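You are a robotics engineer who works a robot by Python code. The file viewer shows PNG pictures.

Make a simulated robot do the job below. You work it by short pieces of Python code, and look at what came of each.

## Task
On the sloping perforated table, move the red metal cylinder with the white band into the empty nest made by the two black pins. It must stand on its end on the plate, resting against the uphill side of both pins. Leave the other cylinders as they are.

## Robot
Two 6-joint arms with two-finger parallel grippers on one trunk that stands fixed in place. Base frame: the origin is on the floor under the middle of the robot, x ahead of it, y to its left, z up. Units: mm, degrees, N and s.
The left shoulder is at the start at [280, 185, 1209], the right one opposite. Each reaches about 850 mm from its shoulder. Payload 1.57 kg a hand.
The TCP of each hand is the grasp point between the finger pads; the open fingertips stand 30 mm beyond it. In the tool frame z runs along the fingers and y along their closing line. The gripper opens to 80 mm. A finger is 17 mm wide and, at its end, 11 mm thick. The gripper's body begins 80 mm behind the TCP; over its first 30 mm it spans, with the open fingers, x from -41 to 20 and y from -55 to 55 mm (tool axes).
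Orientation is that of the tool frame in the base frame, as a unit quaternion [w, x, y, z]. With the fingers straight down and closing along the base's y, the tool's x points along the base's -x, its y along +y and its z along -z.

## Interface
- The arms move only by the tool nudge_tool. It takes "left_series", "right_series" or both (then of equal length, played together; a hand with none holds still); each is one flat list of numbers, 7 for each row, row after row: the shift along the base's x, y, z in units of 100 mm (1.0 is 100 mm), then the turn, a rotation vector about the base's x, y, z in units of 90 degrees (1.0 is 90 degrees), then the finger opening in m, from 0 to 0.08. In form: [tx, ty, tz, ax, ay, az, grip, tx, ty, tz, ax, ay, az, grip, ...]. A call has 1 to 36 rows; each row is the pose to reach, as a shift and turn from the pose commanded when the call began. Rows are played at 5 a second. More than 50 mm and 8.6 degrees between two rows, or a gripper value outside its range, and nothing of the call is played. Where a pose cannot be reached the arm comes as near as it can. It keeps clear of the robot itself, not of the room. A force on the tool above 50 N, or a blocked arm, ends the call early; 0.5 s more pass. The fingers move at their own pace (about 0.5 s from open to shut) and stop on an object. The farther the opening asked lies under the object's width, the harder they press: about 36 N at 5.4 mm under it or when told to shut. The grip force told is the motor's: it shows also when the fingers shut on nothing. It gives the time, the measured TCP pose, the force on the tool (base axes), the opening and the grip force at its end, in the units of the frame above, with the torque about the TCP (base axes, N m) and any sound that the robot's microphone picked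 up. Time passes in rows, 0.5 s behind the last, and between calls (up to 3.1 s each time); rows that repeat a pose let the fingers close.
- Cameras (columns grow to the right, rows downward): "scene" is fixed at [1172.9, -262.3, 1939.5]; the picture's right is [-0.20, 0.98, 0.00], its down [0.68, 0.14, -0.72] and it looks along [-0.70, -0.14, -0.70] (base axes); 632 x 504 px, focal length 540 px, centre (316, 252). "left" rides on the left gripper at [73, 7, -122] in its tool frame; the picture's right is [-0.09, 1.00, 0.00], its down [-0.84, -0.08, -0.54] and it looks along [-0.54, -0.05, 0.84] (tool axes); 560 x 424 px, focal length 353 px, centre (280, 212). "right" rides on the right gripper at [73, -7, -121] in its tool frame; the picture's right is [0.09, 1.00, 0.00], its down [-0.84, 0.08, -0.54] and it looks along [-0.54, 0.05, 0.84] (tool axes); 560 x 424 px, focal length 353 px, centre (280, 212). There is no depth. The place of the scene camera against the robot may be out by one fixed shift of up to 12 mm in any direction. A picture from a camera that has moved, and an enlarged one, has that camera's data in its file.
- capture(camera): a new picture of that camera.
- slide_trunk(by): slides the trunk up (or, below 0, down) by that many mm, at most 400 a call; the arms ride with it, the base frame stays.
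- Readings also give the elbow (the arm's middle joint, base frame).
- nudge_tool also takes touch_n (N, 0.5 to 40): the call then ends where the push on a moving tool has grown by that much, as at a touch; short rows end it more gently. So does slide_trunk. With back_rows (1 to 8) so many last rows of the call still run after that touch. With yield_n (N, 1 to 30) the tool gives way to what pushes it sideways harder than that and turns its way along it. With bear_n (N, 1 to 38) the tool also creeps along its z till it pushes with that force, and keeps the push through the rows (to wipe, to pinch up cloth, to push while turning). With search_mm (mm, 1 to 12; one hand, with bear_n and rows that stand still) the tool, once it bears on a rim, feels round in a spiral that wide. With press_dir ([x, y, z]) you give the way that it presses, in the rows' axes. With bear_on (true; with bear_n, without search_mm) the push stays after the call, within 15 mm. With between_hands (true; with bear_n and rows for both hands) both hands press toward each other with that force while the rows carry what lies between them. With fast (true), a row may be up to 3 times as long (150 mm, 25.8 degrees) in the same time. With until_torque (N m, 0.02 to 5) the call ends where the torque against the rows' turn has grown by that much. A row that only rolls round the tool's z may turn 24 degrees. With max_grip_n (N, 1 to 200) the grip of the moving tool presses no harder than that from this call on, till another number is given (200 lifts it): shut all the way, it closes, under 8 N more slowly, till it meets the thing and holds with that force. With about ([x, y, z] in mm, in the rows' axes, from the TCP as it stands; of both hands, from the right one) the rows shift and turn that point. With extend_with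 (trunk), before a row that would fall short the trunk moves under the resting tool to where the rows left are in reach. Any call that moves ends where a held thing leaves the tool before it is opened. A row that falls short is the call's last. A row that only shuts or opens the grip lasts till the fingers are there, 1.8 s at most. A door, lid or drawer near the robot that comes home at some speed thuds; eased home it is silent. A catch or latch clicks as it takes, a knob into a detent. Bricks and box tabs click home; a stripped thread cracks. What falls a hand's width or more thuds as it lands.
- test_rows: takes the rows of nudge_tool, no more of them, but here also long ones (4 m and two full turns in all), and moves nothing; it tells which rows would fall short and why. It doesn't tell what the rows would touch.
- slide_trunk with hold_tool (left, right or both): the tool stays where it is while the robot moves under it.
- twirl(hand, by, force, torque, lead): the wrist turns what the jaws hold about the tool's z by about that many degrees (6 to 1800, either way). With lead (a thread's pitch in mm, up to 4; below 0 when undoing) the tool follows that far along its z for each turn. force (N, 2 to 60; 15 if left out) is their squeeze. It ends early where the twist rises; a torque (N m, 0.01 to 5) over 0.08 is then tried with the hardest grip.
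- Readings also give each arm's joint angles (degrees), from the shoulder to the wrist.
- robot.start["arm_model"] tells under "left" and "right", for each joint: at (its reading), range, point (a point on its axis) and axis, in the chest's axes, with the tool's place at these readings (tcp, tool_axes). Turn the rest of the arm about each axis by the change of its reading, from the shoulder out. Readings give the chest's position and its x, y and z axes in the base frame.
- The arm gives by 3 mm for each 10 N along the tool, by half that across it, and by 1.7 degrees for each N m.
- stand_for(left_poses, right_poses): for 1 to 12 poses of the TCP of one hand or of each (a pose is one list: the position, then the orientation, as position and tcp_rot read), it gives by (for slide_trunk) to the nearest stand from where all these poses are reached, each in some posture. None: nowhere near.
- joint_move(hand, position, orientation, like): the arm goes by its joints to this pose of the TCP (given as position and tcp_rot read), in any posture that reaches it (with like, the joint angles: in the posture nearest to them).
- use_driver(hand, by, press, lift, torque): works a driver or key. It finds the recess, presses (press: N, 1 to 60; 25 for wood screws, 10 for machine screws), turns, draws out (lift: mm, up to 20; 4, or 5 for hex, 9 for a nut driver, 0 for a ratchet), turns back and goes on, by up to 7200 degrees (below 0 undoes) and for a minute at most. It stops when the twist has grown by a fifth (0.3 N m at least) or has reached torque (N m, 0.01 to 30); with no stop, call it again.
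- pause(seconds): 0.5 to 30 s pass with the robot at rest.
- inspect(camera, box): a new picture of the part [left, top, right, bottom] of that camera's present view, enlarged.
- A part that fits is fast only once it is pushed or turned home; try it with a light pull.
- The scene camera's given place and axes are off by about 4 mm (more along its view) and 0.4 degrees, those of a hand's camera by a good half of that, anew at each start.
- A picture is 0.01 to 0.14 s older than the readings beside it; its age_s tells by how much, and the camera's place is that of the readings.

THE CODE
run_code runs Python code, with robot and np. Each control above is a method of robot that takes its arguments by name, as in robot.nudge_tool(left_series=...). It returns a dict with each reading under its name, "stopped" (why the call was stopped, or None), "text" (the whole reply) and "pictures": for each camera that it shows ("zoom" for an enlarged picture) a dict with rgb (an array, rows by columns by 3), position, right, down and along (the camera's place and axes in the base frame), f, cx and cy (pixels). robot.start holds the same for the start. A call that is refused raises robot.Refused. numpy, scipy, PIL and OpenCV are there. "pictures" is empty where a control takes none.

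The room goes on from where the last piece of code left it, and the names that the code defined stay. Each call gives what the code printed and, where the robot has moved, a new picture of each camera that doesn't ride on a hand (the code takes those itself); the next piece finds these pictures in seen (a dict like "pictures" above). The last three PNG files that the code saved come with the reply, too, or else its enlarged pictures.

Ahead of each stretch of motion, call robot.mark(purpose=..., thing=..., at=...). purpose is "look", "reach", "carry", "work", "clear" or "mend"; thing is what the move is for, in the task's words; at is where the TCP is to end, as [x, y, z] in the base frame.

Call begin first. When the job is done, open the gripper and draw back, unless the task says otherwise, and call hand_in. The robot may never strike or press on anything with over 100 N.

Request:
begin()

```text
The code runs in /workdir/runs/start0.
time: 0.0
left_position: [496.6, -17.6, 1447.5]
left_tcp_rot: [0.0, 0.0, 1.0, 0.0]
left_force: [0.7, -0.2, -0.8]
left_torque: [-0.01, -0.01, 0.03]
left_finger_gap: 79.8
left_grip_force: 0.1
left_joint angles: [-43.1, -0.1, 0.0, 70.0, 0.0, 110.1, 43.1]
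left_elbow: [303.1, 162.4, 1537.1]
right_position: [363.9, -488.3, 1464.2]
right_tcp_rot: [0.0, 0.0, 1.0, -0.002]
right_force: [-1.0, -0.2, -0.2]
right_torque: [0.02, -0.03, -0.03]
right_finger_gap: 80.0
right_grip_force: 0.0
right_joint angles: [74.6, 5.3, 0.0, 59.4, 0.0, 115.2, -74.6]
right_elbow: [299.6, -247.4, 1533.4]
trunk travel left (down, up): [-804.0, 186.0]
chest position: [280.3, -0.1, 1208.9]
chest axes: [[1.0, 0.0002, -0.0001], [-0.0002, 1.0, 0.0001], [0.0001, -0.0001, 1.0]]
at 0 s; pictures: scene
```

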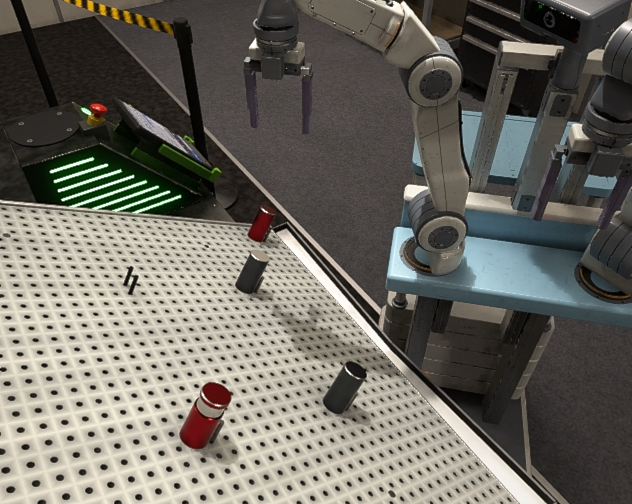

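```python
from PIL import Image
import json
print({k:(v if k not in('pictures','text') else None) for k,v in robot.start.items()})
s=robot.start['pictures']['scene']
print({k:v for k,v in s.items() if k!='rgb'})
def sv(p,name): Image.fromarray(np.asarray(p['rgb']).astype(np.uint8)).save(name)
L=robot.capture(camera='left')['pictures']['left']; R=robot.capture(camera='right')['pictures']['right']
sv(L,'l.png'); sv(R,'r.png')
Image.fromarray(s['rgb']).resize((1264,1008),Image.LANCZOS).save('s.png')
for p in (L,R): print({k:v for k,v in p.items() if k!='rgb'})
```

```text
{'stopped': None, 'text': None, 'time': 0.0, 'left_position': [496.6, -17.6, 1447.5], 'left_tcp_rot': [0.0, 0.0, 1.0, 0.0], 'left_force': [0.7, -0.2, -0.8], 'left_torque': [-0.01, -0.01, 0.03], 'left_finger_gap': 79.8, 'left_grip_force': 0.1, 'left_joint angles': [-43.1, -0.1, 0.0, 70.0, 0.0, 110.1, 43.1], 'left_elbow': [303.1, 162.4, 1537.1], 'right_position': [363.9, -488.3, 1464.2], 'right_tcp_rot': [0.0, 0.0, 1.0, -0.002], 'right_force': [-1.0, -0.2, -0.2], 'right_torque': [0.02, -0.03, -0.03], 'right_finger_gap': 80.0, 'right_grip_force': 0.0, 'right_joint angles': [74.6, 5.3, 0.0, 59.4, 0.0, 115.2, -74.6], 'right_elbow': [299.6, -247.4, 1533.4], 'trunk travel left (down, up)': [-804.0, 186.0], 'chest position': [280.3, -0.1, 1208.9], 'chest axes': [[1.0, 0.0002, -0.0001], [-0.0002, 1.0, 0.0001], [0.0001, -0.0001, 1.0]], 'pictures': None, 'arm_model': {'left': {'at': [-43.13, -0.13, 0.0, 70.03, 0.0, 110.11, 43.14], 'range': [[-112.0, 112.0], [-18.0, 155.0], [0.0, 0.0], [2.0, 147.0], [-164.0, 164.0], [-115.0, 115.0], [-172.0, 172.0]], 'point': [[-0.1, 185.1, -99.9], [-0.1, 185.1, 0.1], [-0.2, 185.2, 98.7], [25.3, 161.3, 328.8], [80.3, 109.8, 394.2], [216.0, -17.4, 462.3], [216.0, -17.4, 392.3]], 'axis':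 [[-0.0001, 0.0001, 1.0], [0.6836, 0.7298, 0.0], [0.0, 0.0, 0.0], [0.6836, 0.7298, 0.0], [-0.6853, 0.642, -0.3438], [0.6836, 0.7298, 0.0001], [0.0, 0.0, 1.0]], 'slides': [False, False, False, False, False, False, False], 'tcp': [216.1, -17.4, 237.3], 'tool_axes': [[-1.0, -0.0002, 0.0], [-0.0002, 1.0, 0.0], [0.0, 0.0, -1.0]]}, 'right': {'at': [74.58, 5.33, 0.0, 59.42, -0.01, 115.16, -74.61], 'range': [[-112.0, 112.0], [-18.0, 155.0], [0.0, 0.0], [2.0, 147.0], [-164.0, 164.0], [-115.0, 115.0], [-172.0, 172.0]], 'point': [[-0.1, -184.9, -99.9], [-0.1, -184.9, 0.1], [2.4, -193.8, 98.3], [17.4, -248.4, 324.0], [35.8, -315.1, 395.9], [83.4, -487.9, 480.4], [83.5, -488.0, 410.4]], 'axis': [[0.0001, -0.0001, -1.0], [0.964, 0.2658, 0.0], [0.0, 0.0, 0.0], [0.964, 0.2658, 0.0], [0.2404, -0.8719, 0.4267], [0.964, 0.2658, 0.0], [0.0004, -0.0016, -1.0]], 'slides': [False, False, False, False, False, False, False], 'tcp': [83.5, -488.2, 255.4], 'tool_axes': [[-1.0, -0.0004, -0.0004], [-0.0004, 1.0, -0.0016], [0.0004, -0.0016, -1.0]]}}}
{'position': array([1172.9, -262.3, 1939.5]), 'right': array([-0.196 ,  0.9806,  0.    ]), 'down': array([ 0.682 ,  0.1363, -0.7186]), 'along': array([-0.7046, -0.1409, -0.6955]), 'f': 540.4, 'cx': 316.0, 'cy': 252.0, 'age_s': 0.096}
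{'position': array([ 424.4,   -8.8, 1568.4]), 'right': array([9.050e-02, 9.959e-01, 6.000e-04]), 'down': array([ 0.8374, -0.0764,  0.5413]), 'along': array([ 0.539 , -0.0485, -0.8408]), 'f': 353.3, 'cx': 280.0, 'cy': 212.0, 'age_s': 0.025}
{'position': array([ 291.5, -493.6, 1587. ]), 'right': array([-0.0927,  0.9957, -0.0022]), 'down': array([0.8369, 0.0791, 0.5416]), 'along': array([ 0.5394,  0.0484, -0.8406]), 'f': 353.3, 'cx': 280.0, 'cy': 212.0, 'age_s': 0.042}
at 0 s; pictures: l.png, r.png, s.png
```

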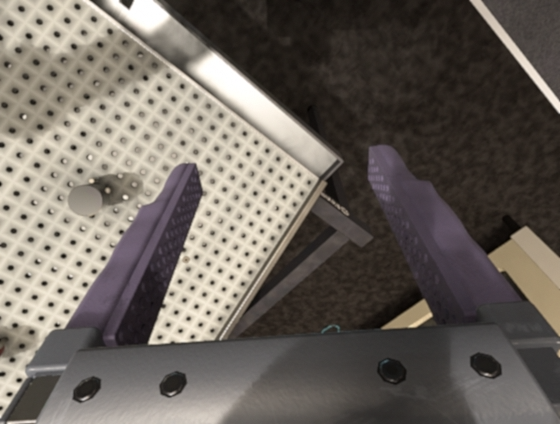

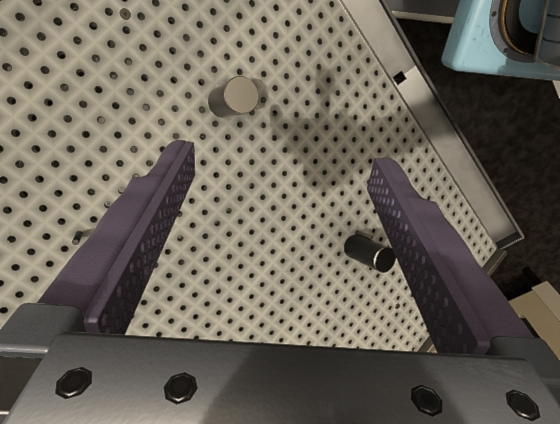

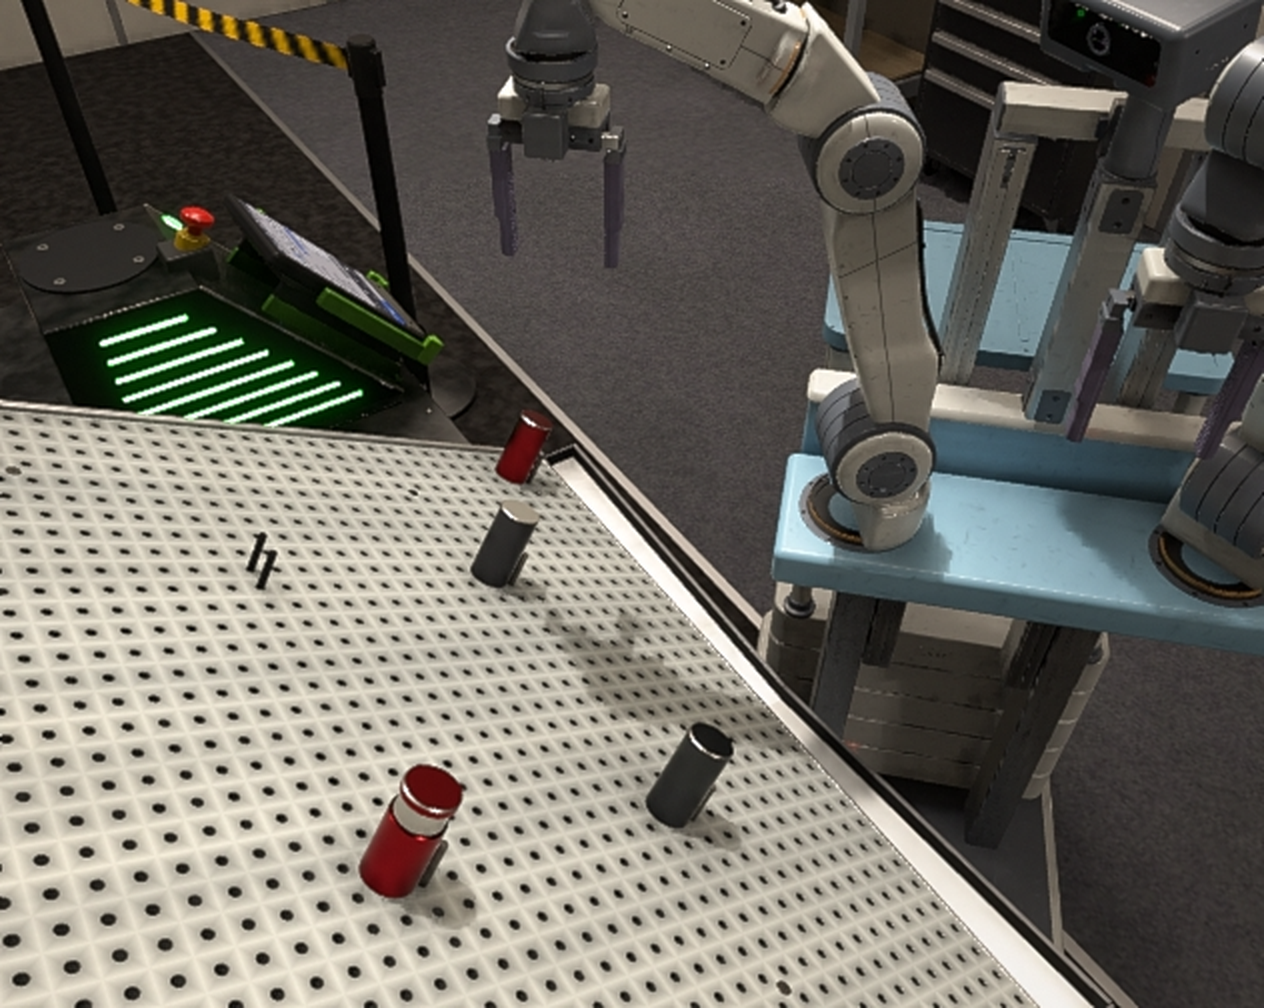

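```python
Z={}
def zoom(cam,box,name):
    r=robot.inspect(camera=cam,box=box); p=r['pictures']['zoom']; Z[name]=p; sv(p,name+'.png'); print(name,p['rgb'].shape,{k:v for k,v in p.items() if k!='rgb'}); return p
zoom('scene',[160,365,270,460],'z_t')
zoom('scene',[80,235,186,320],'z_p')
zoom('scene',[200,195,330,305],'z_o')
```

```text
z_t (504, 632, 3) {'position': array([1172.9, -262.3, 1939.5]), 'right': array([-0.196 ,  0.9806,  0.    ]), 'down': array([ 0.682 ,  0.1363, -0.7186]), 'along': array([-0.7046, -0.1409, -0.6955]), 'f': 2866.7, 'cx': 851.8, 'cy': -599.5, 'age_s': 0.096}
z_p (504, 632, 3) {'position': array([1172.9, -262.3, 1939.5]), 'right': array([-0.196 ,  0.9806,  0.    ]), 'down': array([ 0.682 ,  0.1363, -0.7186]), 'along': array([-0.7046, -0.1409, -0.6955]), 'f': 3204.0, 'cx': 1401.1, 'cy': 100.8, 'age_s': 0.096}
z_o (504, 632, 3) {'position': array([1172.9, -262.3, 1939.5]), 'right': array([-0.196 ,  0.9806,  0.    ]), 'down': array([ 0.682 ,  0.1363, -0.7186]), 'along': array([-0.7046, -0.1409, -0.6955]), 'f': 2475.8, 'cx': 549.7, 'cy': 261.2, 'age_s': 0.096}
at 0 s; pictures: z_t.png, z_p.png, z_o.png
```

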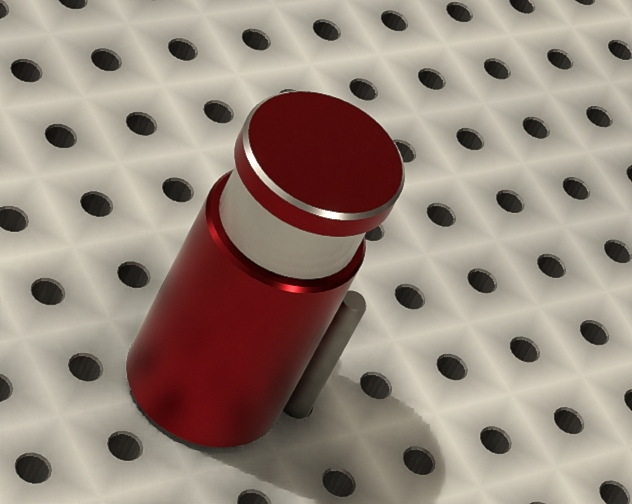

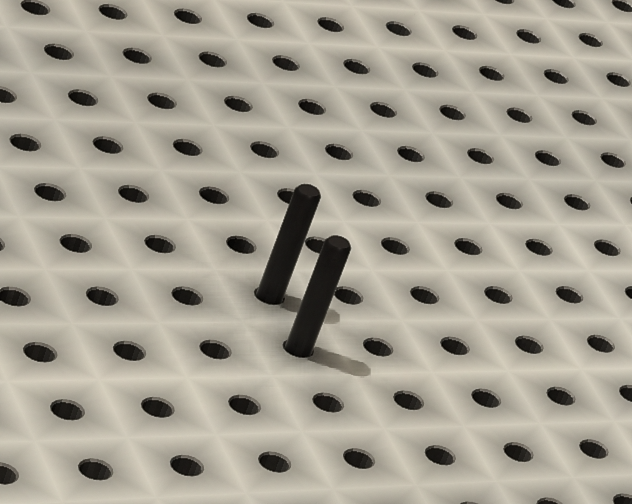

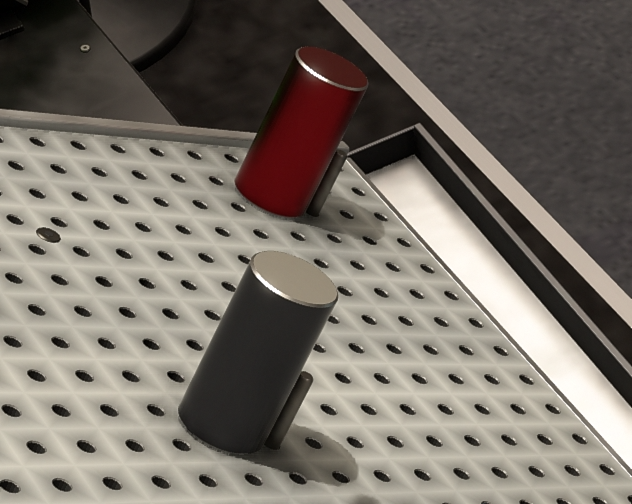

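```python
import cv2
def mosaic(cam,k=3):
    base=robot.capture(camera=cam)['pictures'][cam]
    H,W=base['rgb'].shape[:2]
    out=np.zeros((H*k,W*k,3),np.uint8)
    F=base['f']*k; CX=base['cx']*k; CY=base['cy']*k
    for i in range(k):
        for j in range(k):
            box=[int(W*j/k),int(H*i/k),int(np.ceil(W*(j+1)/k)),int(np.ceil(H*(i+1)/k))]
            p=robot.inspect(camera=cam,box=box)['pictures']['zoom']
            sc=F/p['f']
            M=np.array([[sc,0,CX-0.5-sc*(p['cx']-0.5)],[0,sc,CY-0.5-sc*(p['cy']-0.5)]])
            w=cv2.warpAffine(np.asarray(p['rgb']).astype(np.uint8),M,(W*k,H*k),flags=cv2.INTER_LINEAR,borderMode=cv2.BORDER_REPLICATE)
            out[H*i:H*(i+1),W*j:W*(j+1)]=w[H*i:H*(i+1),W*j:W*(j+1)]
    q=dict(base); q.update(rgb=out,f=F,cx=CX,cy=CY); return q
MS=mosaic('scene'); MR=mosaic('right'); ML=mosaic('left')
sv(MS,'ms.png'); sv(MR,'mr.png'); sv(ML,'ml.png')
```

```text
at 0 s; pictures: ms.png, mr.png, ml.png
```

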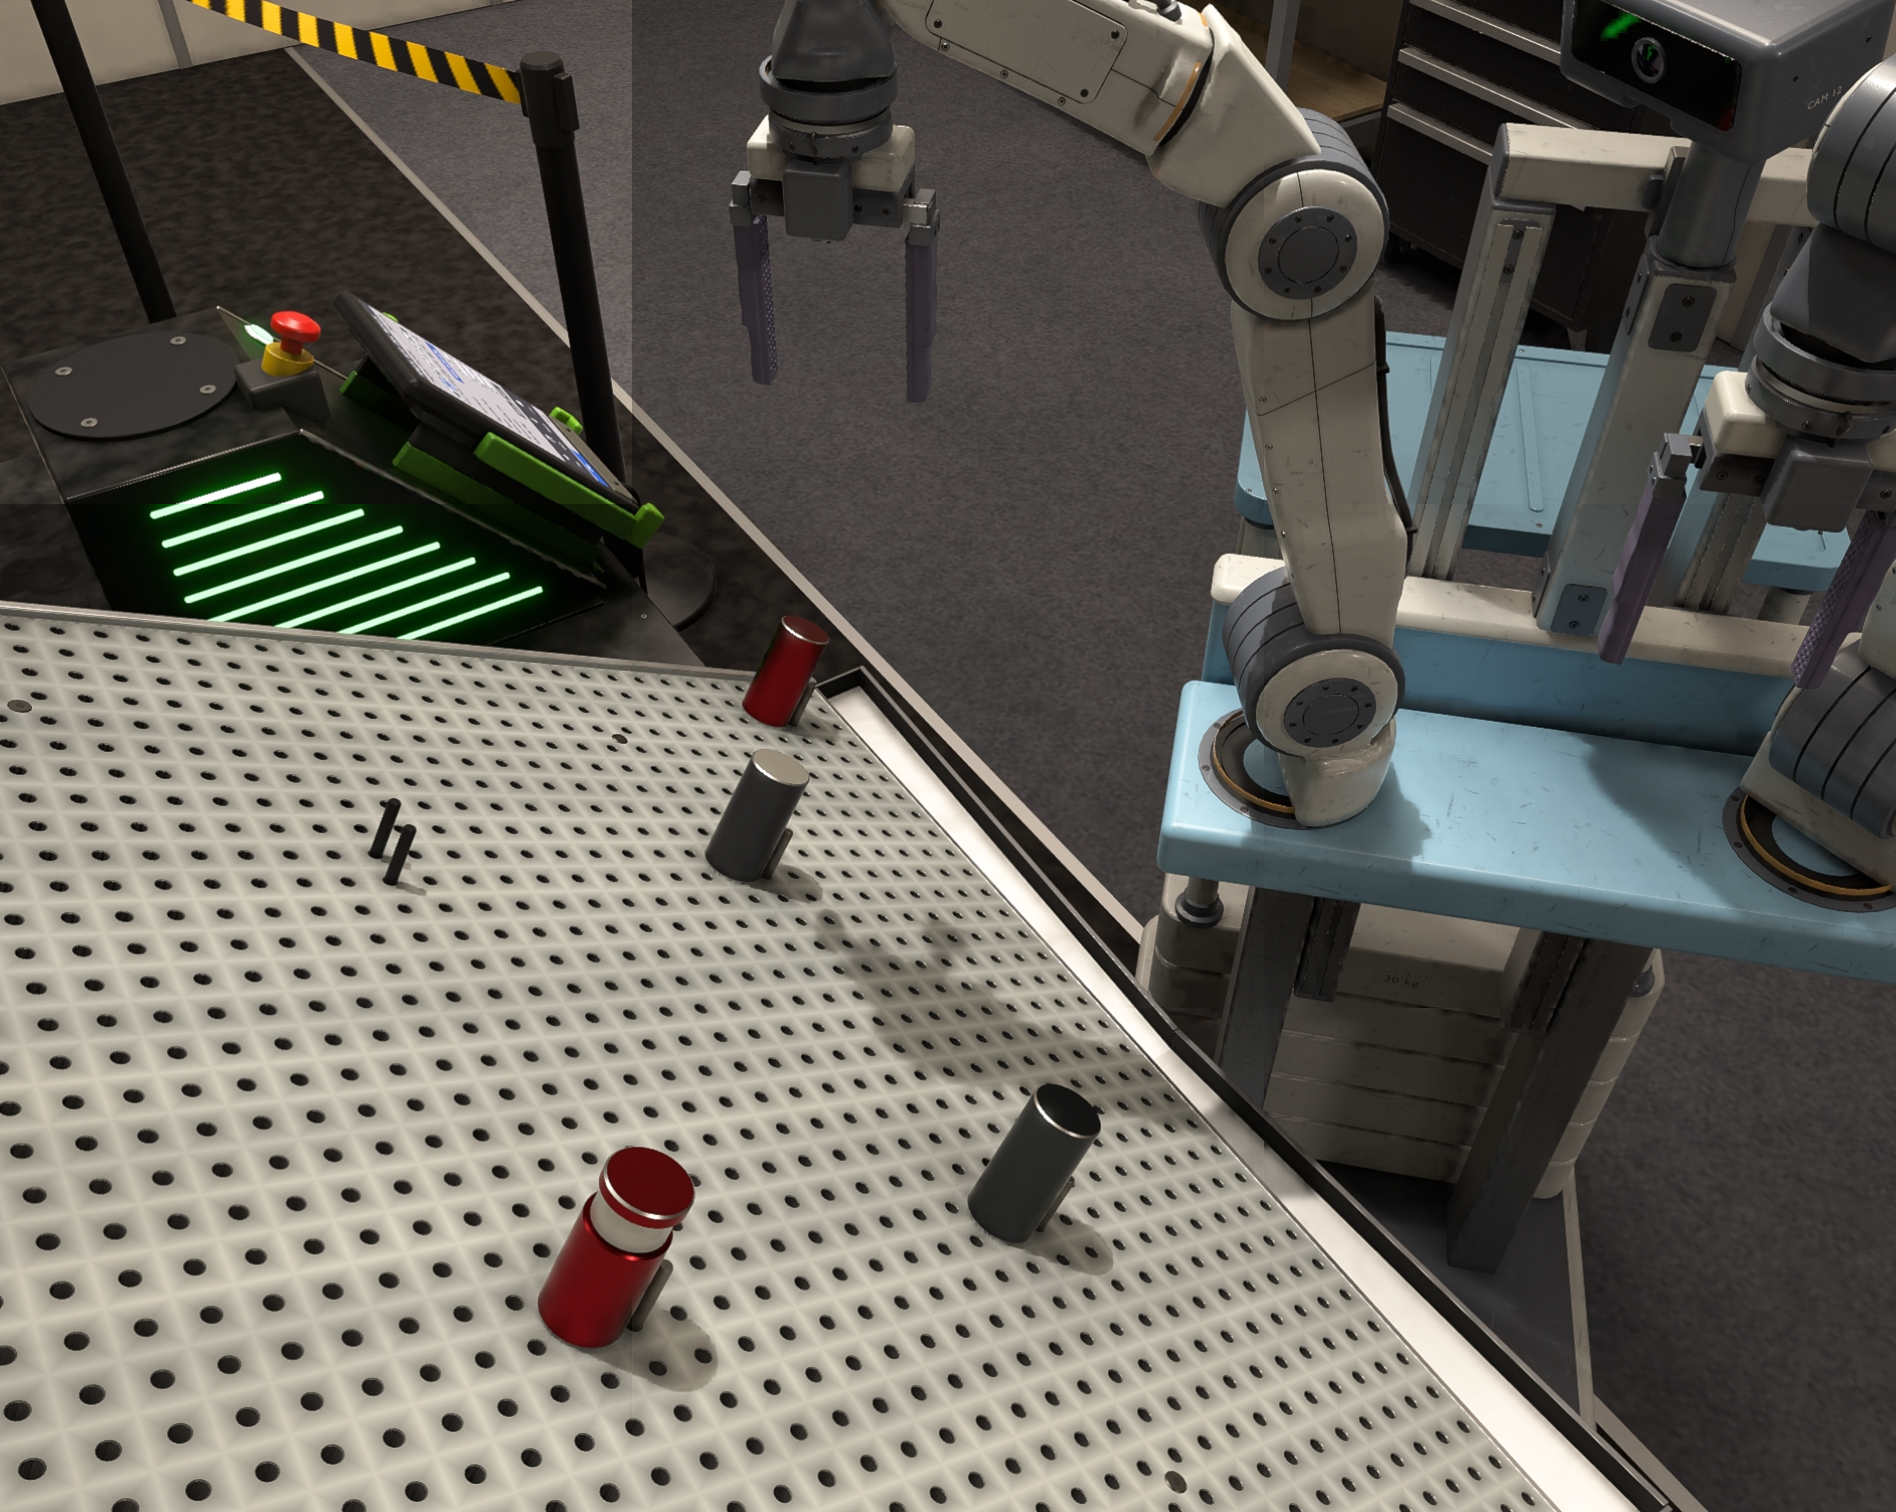

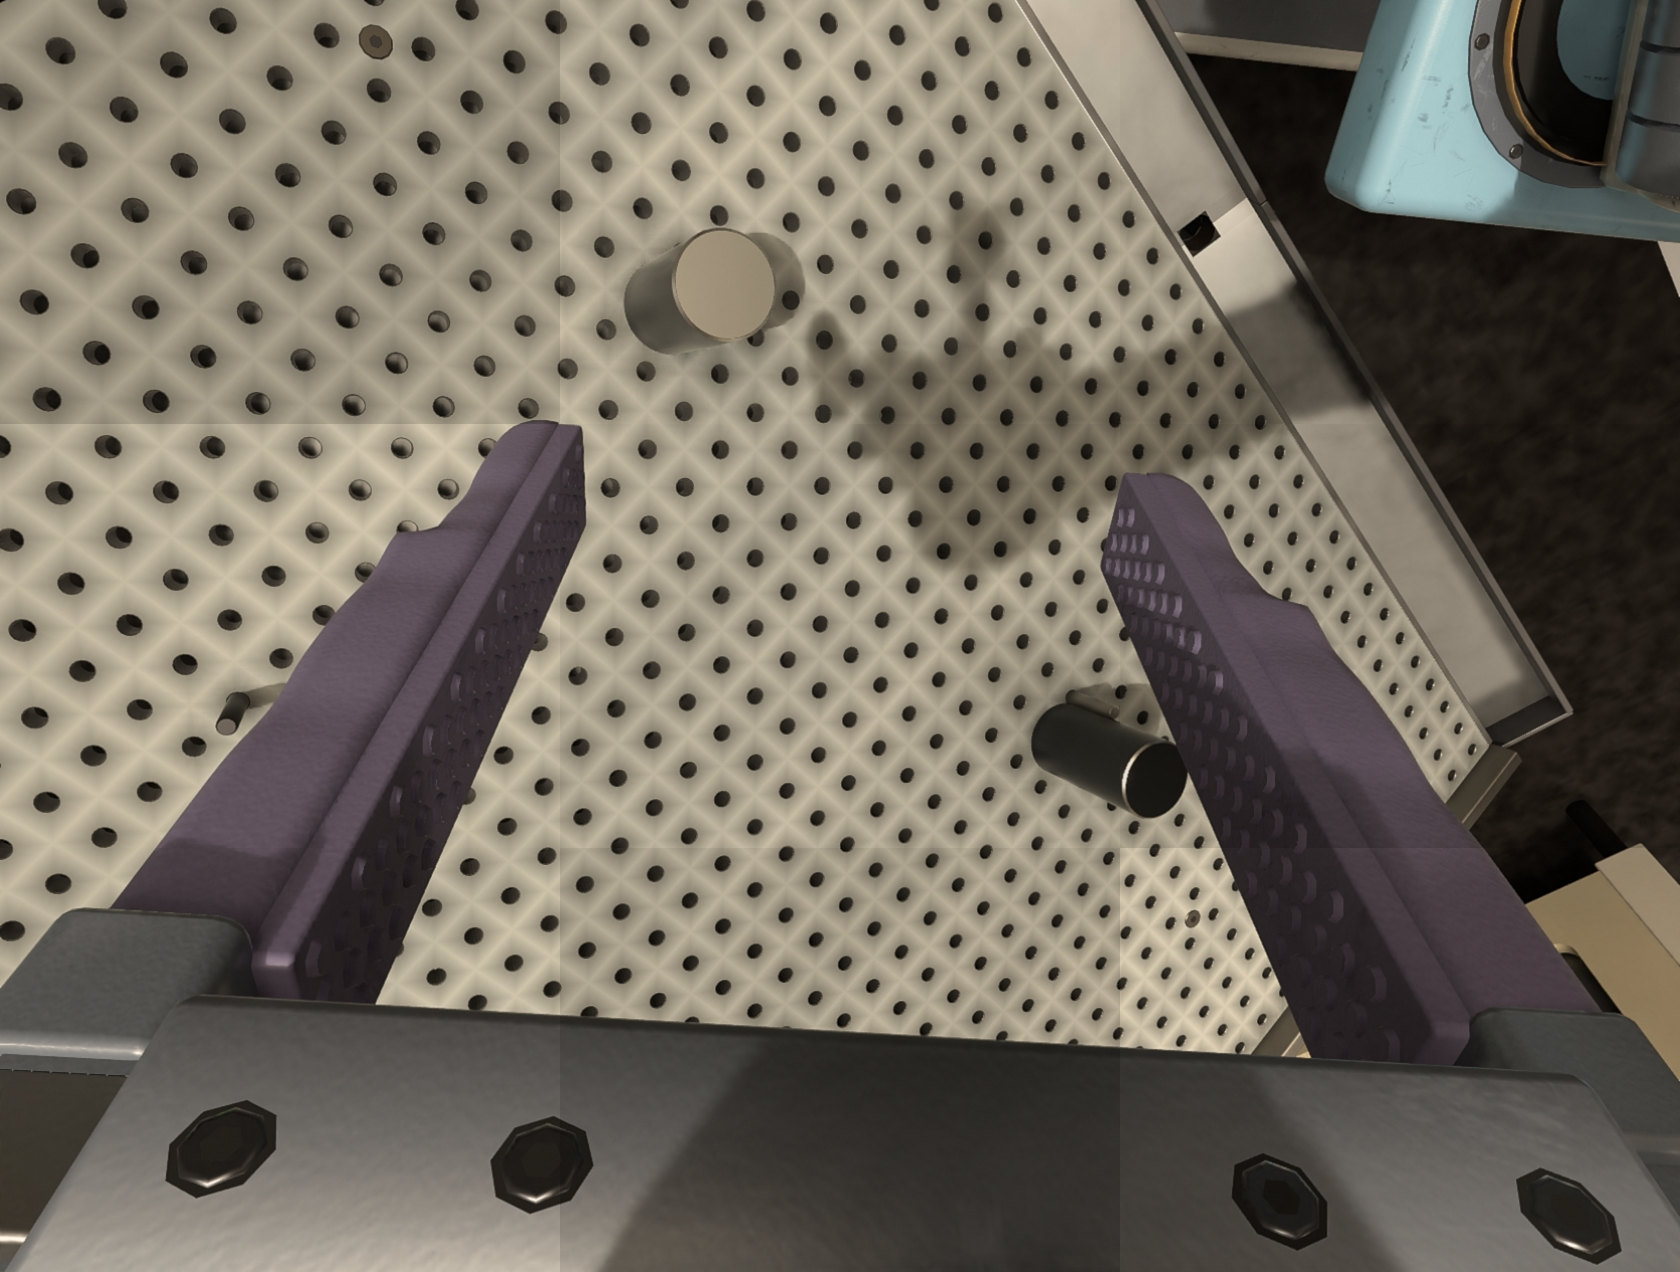

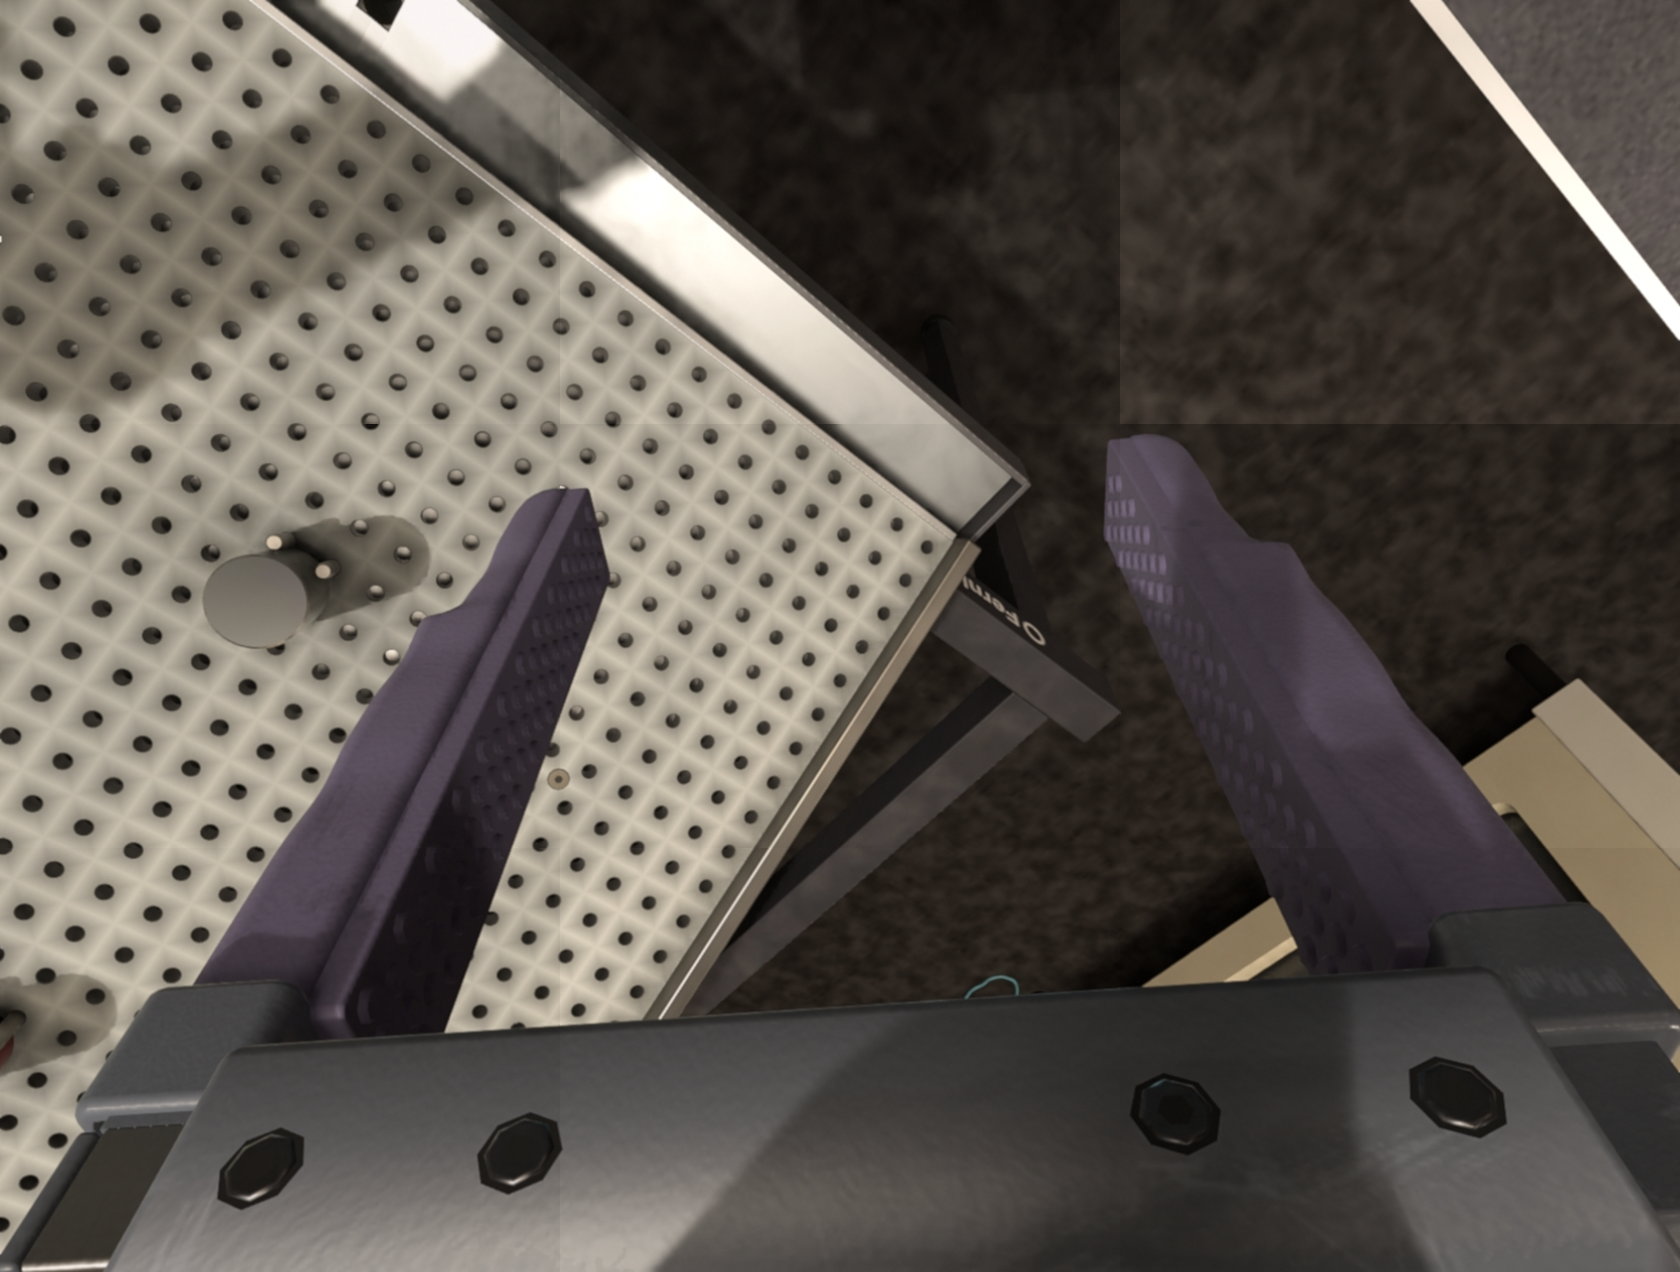

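```python
from scipy import ndimage as ndi
from scipy.spatial import cKDTree
from scipy.optimize import least_squares
from scipy.spatial.transform import Rotation as Rot
def holes(p,amin=25,amax=900,ks=45,thr=0.6):
    g=cv2.cvtColor(np.asarray(p['rgb']).astype(np.uint8),cv2.COLOR_RGB2GRAY).astype(np.float32)
    bg=cv2.morphologyEx(g,cv2.MORPH_CLOSE,cv2.getStructuringElement(cv2.MORPH_ELLIPSE,(ks,ks)))
    m=((g<thr*bg)&(bg>85)).astype(np.uint8)
    cs,_=cv2.findContours(m,cv2.RETR_EXTERNAL,cv2.CHAIN_APPROX_NONE)
    out=[]
    for c in cs:
        a=cv2.contourArea(c)
        if a<amin or a>amax or len(c)<8: continue
        (x,y),(w,h),an=cv2.fitEllipse(c)
        if abs(a/(np.pi*w*h/4)-1)>0.08 or min(w,h)/max(w,h)<0.3: continue
        out.append((x+.5,y+.5))
    return np.array(out)
def ap(H,P):
    q=np.c_[P,np.ones(len(P))]@H.T; return q[:,:2]/q[:,2:]
def grow(pts,seed_px,seed_ij,tol=0.15):
    t=cKDTree(pts); px=pts[t.query(seed_px)[1]]
    H,_=cv2.findHomography(px,np.array(seed_ij,float)); c=np.mean(seed_ij,0)
    for rad in (2,3,4,6,9,13,20,30,60,60):
        ij=ap(H,pts); r=np.round(ij)
        ok=(np.linalg.norm(ij-r,axis=1)<tol)&(np.linalg.norm(r-c,axis=1)<rad)
        H,_=cv2.findHomography(pts[ok],r[ok])
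    e=np.linalg.norm(ap(np.linalg.inv(H),r[ok])-pts[ok],axis=1)
    print(ok.sum(),len(pts),e.mean(),e.max())
    return H,pts[ok],r[ok]
hs,hr,hl=holes(MS),holes(MR),holes(ML)
# i: downhill direction, j: along the low edge
Hs,ps,ijs=grow(hs,[(229,1364),(291,1350),(313,1401),(247,1417)],[(0,0),(1,0),(1,1),(0,1)])
print(ap(Hs,np.array([(620,739),(19,706),(1175,1481),(376,855),(391,881),(637,1324),(767,874),(793,721),(1040,1228)])))
Hr,pr,ijr=grow(hr,[(720,449),(755,412),(789,449),(755,485)],[(0,0),(1,0),(1,1),(0,1)])
print(ap(Hr,np.array([(375,41),(1192,918),(237,702),(1073,697)])))
Hl,pl,ijl=grow(hl,[(211,256),(241,215),(290,249),(261,290)],[(0,0),(1,0),(1,1),(0,1)])
print(ap(Hl,np.array([(558,779),(331,570),(927,547)])))
```

```text
644 649 0.1625918416714588 3.4463506762962584
[[ 16.54182503 -18.52332923]
 [  0.49802718 -18.52858568]
 [ 16.52285334   7.47207388]
 [  7.02092122 -12.98896647]
 [  7.03681676 -12.01071077]
 [  7.06483093   1.01945588]
 [ 18.11013338 -12.07027503]
 [ 24.19252844 -20.19873624]
 [ 18.0599522    1.05703266]]
418 421 0.18098118157089302 3.775794399077972
[[ 0.50786357 -8.52003169]
 [ 0.51273075 17.48478882]
 [-9.00777917 -3.01393454]
 [ 2.02981596 10.03515628]]
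code4:20: RuntimeWarning: divide by zero encountered in divide
  q=np.c_[P,np.ones(len(P))]@H.T; return q[:,:2]/q[:,2:]
code4:26: RuntimeWarning: invalid value encountered in subtract
  ok=(np.linalg.norm(ij-r,axis=1)<tol)&(np.linalg.norm(r-c,axis=1)<rad)
Traceback (most recent call last):
  File "code4", line 37, in <module>
    Hl,pl,ijl=grow(hl,[(211,256),(241,215),(290,249),(261,290)],[(0,0),(1,0),(1,1),(0,1)])
              ~~~~^^^^^^^^^^^^^^^^^^^^^^^^^^^^^^^^^^^^^^^^^^^^^^^^^^^^^^^^^^^^^^^^^^^^^^^^
  File "code4", line 25, in grow
    ij=ap(H,pts); r=np.round(ij)
  File "code4", line 20, in ap
    q=np.c_[P,np.ones(len(P))]@H.T; return q[:,:2]/q[:,2:]
                               ^^^
AttributeError: 'NoneType' object has no attribute 'T'
at 0 s; pictures: none, as the robot has not moved
```

```python
Hl,pl,ijl=grow(hl,[(62,760),(92,718),(141,742),(112,785)],[(0,0),(1,0),(1,1),(0,1)])
a=ap(Hl,np.array([(558,779),(331,570),(927,547)])); print(a)
offl=np.round(np.array([16.5,7.5])-a[0]); print(offl)
obs=[(MS,ps,ijs),(MR,pr,ijr+[16,-10]),(ML,pl,ijl+offl)]
def camR(p):
    M=np.array([p['right'],p['down'],p['along']],float); u,_,v=np.linalg.svd(M); return u@v
def pnp(p,px,ij):
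    K=np.array([[p['f'],0,p['cx']],[0,p['f'],p['cy']],[0,0,1]])
    P=np.c_[ij,np.zeros(len(ij))].astype(float)
    ok,rv,tv=cv2.solvePnP(P,px.astype(float),K,None,flags=cv2.SOLVEPNP_IPPE)
    rv,tv=cv2.solvePnPRefineLM(P,px.astype(float),K,None,rv,tv)
    e=np.linalg.norm(cv2.projectPoints(P,rv,tv,K,None)[0][:,0]-px,axis=1)
    Rc=cv2.Rodrigues(rv)[0]
    return camR(p).T@Rc, camR(p).T@tv[:,0], e.mean(), -Rc.T@tv[:,0]
res=[pnp(*o) for o in obs]
np.set_printoptions(precision=4,suppress=True)
for r_ in res: print(r_)
for a_,b_ in((0,1),(0,2),(1,2)):
    print(np.linalg.norm(obs[a_][0]['position']-obs[b_][0]['position'])/np.linalg.norm(res[a_][3]-res[b_][3]))
```

```text
214 215 0.1793709831944862 2.254957524377778
[[ 4.49746707  8.48964384]
 [ 5.9488772   2.01793251]
 [14.00450434 12.99115374]]
[12. -1.]
(array([[-0.6053,  0.7096,  0.3608],
       [ 0.6076,  0.7046, -0.3664],
       [-0.5142, -0.0026, -0.8577]]), array([ -9.2635, -13.4307, -24.7239]), np.float64(0.1705659268600491), array([-10.1592,  15.9735, -22.784 ]))
(array([[-0.6077,  0.7075,  0.3608],
       [ 0.6078,  0.7068, -0.3621],
       [-0.5111, -0.0008, -0.8595]]), array([ 24.9956,  -4.2435, -10.8661]), np.float64(0.18618127816730454), array([ 12.2159, -14.6925, -19.8937]))
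(array([[-0.6105,  0.703 ,  0.3648],
       [ 0.6045,  0.7112, -0.3587],
       [-0.5117,  0.0015, -0.8592]]), array([ 20.1126, -23.1922, -10.2874]), np.float64(0.18223485382260848), array([ 21.0358,   2.3725, -24.4967]))
25.66384094753761
25.622274437255758
25.46563763151407
at 0 s; pictures: none, as the robot has not moved
```

```python
for pitch in (25.0,25.4,25.6):
    print(pitch)
    for o,r_ in zip(obs,res):
        print([ (o[0]['position']+pitch*(r_[1]+r_[0]@np.array(q))).round(1) for q in ((7,0.5,0),(7,-12.5,0),(18,0.5,0))])
print(Z['z_t']['f'])
zoom('scene',[170,375,250,455],'z_t2')
im=cv2.resize(Z['z_t2']['rgb'],None,fx=2,fy=2,interpolation=cv2.INTER_CUBIC); Image.fromarray(im).save('zt2.png')
```

```text
25.0
[array([ 844.3, -482.9, 1231.4]), array([ 613.6, -711.9, 1232.2]), array([ 677.8, -315.8, 1090. ])]
[array([ 818.9, -484.5, 1225.9]), array([ 589. , -714.2, 1226.1]), array([ 651.8, -317.4, 1085.3])]
[array([ 829.2, -473.9, 1221.7]), array([ 600.7, -705.1, 1221.2]), array([ 661.3, -307.7, 1081. ])]
25.4
[array([ 839. , -486.5, 1220.1]), array([ 604.7, -719.1, 1220.9]), array([ 669.9, -316.7, 1076.4])]
[array([ 827.3, -484.3, 1220.1]), array([ 593.7, -717.7, 1220.4]), array([ 657.5, -314.5, 1077.3])]
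[array([ 835.6, -481.4, 1216.1]), array([ 603.5, -716.2, 1215.6]), array([ 665.1, -312.5, 1073.2])]
25.6
[array([ 836.4, -488.2, 1214.4]), array([ 600.2, -722.7, 1215.2]), array([ 665.9, -317.1, 1069.6])]
[array([ 831.5, -484.3, 1217.2]), array([ 596.1, -719.5, 1217.5]), array([ 660.4, -313.1, 1073.3])]
[array([ 838.9, -485.1, 1213.4]), array([ 604.9, -721.8, 1212.9]), array([ 666.9, -314.9, 1069.3])]
2866.7
z_t2 (504, 632, 3) {'position': array([1172.9, -262.3, 1939.5]), 'right': array([-0.196 ,  0.9806,  0.    ]), 'down': array([ 0.682 ,  0.1363, -0.7186]), 'along': array([-0.7046, -0.1409, -0.6955]), 'f': 3404.2, 'cx': 983.8, 'cy': -774.9, 'age_s': 0.096}
at 0 s; pictures: z_t2.png, zt2.png
```

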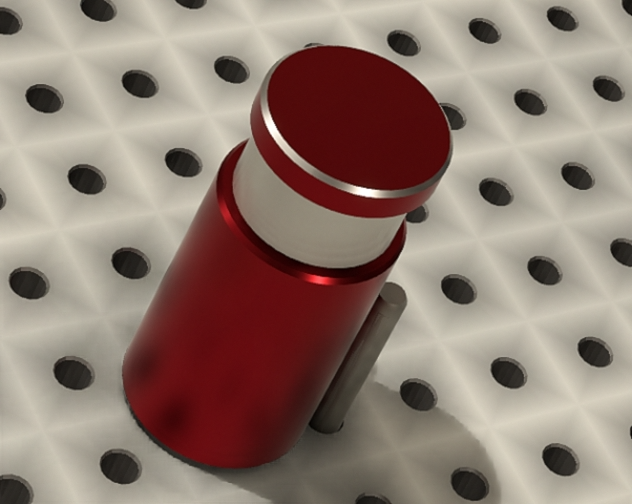

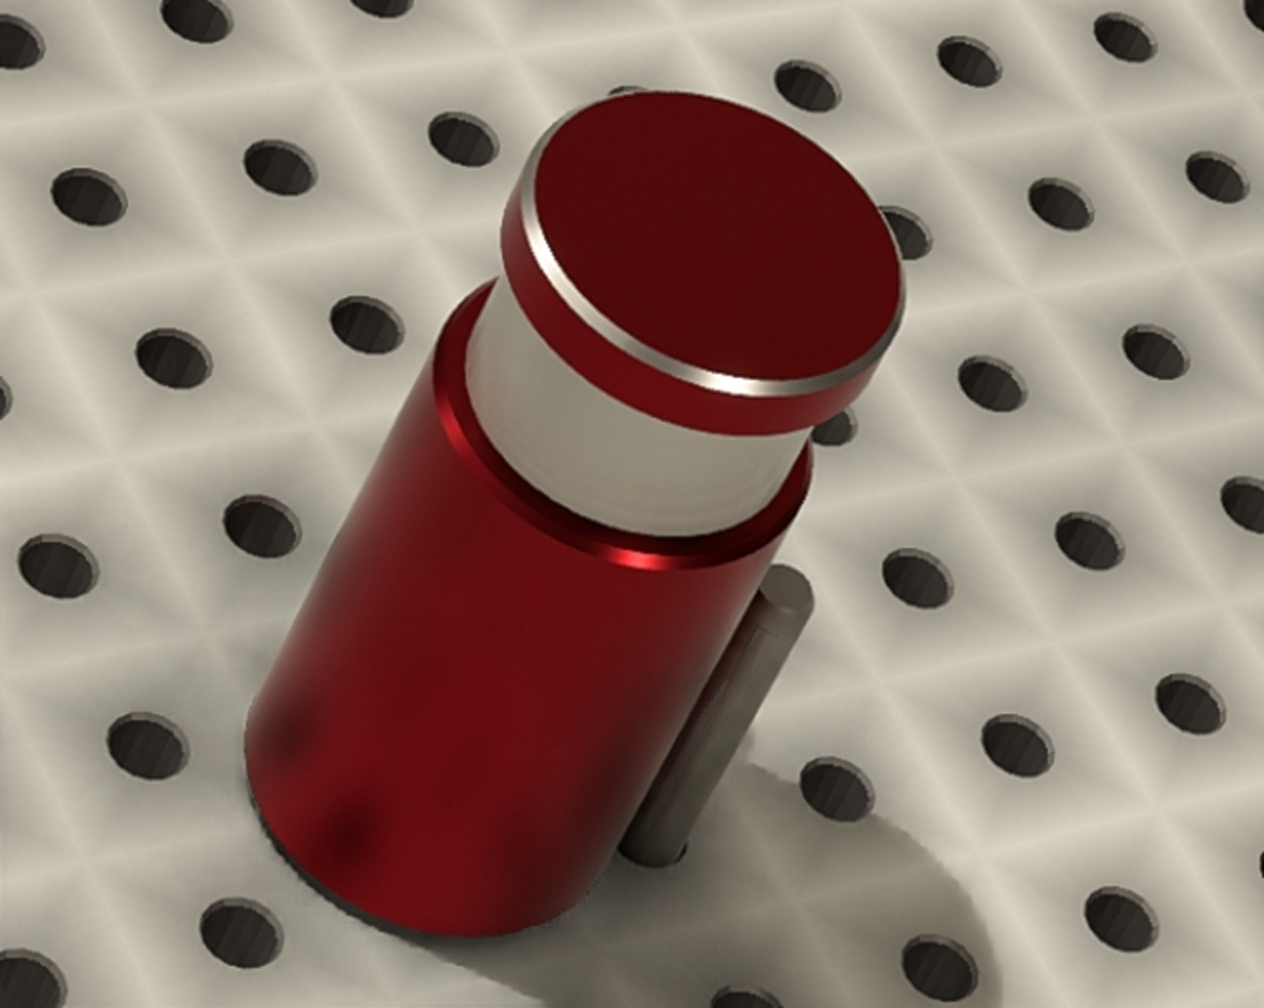

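```python
PIT=25.4
def mkproj(p,r_):
    Rw,tw=r_[0],r_[1]; C=camR(p)
    def proj(P,pic,k=1):
        P=np.atleast_2d(P).astype(float)*[1,1,-1]/PIT
        X=(P@Rw.T+tw)@C.T
        return (X[:,:2]/X[:,2:]*pic['f']+[pic['cx'],pic['cy']])*k
    return proj
projS=mkproj(MS,res[0])
th=np.linspace(0,2*np.pi,1440)
def circ(u,v,h,r): return np.c_[u+r*np.cos(th),v+r*np.sin(th),np.full_like(th,h)]
top=[(535,185),(560,125),(610,97),(680,93),(760,115),(840,170),(890,240),(899,300),(860,357),(780,380),(700,367),(620,327),(560,262)]
bot=[(247,765),(270,830),(330,890),(400,925),(470,935),(540,921),(585,890)]
sh=[(433,385),(455,455),(520,522),(600,560),(680,570),(750,555),(795,515)]
cap=[(503,255),(530,320),(600,388),(680,425),(760,436),(830,418)]
def dist(pts,c): return cKDTree(projS(c,Z['z_t2'],2)).query(pts)[0]
def f(x):
    u,v,r,H,rt,h1,h2=x
    return np.r_[dist(top,circ(u,v,H,rt)),dist(bot,circ(u,v,1,r)),dist(sh,circ(u,v,h1,r)),dist(cap,circ(u,v,h2,r))]
o=least_squares(f,[7*25.4-23,12.7,22,90,21,60,82],diff_step=1e-3); print(o.x,np.abs(o.fun).mean(), 7*25.4-o.x[0])
u,v,r,H,rt,h1,h2=o.x
im2=im.copy()
for c in (circ(u,v,H,rt),circ(u,v,1,r),circ(u,v,h1,r),circ(u,v,h2,r),circ(u,v,h1+1,r-3),circ(177.8,25.4,0,3.5),circ(177.8,25.4,45,3.5)):
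    for q in projS(c[::12],Z['z_t2'],2): cv2.circle(im2,tuple(int(t) for t in q),1,(0,255,0),-1)
Image.fromarray(im2).save('o.png')
im3=cv2.resize(Z['z_p']['rgb'],None,fx=2,fy=2,interpolation=cv2.INTER_CUBIC)
for j in(-12,-13):
  for h in (0,45):
    for q in projS(circ(177.8,j*25.4,h,3.5)[::48],Z['z_p'],2): cv2.circle(im3,tuple(int(t) for t in q),1,(0,255,0),-1)
Image.fromarray(im3).save('o2.png')
```

```text
[156.8178  13.0718  21.1362  86.2988  20.1289  58.5292  79.2059] 2.628602334700713 20.982165205092883
at 0 s; pictures: o.png, o2.png
```

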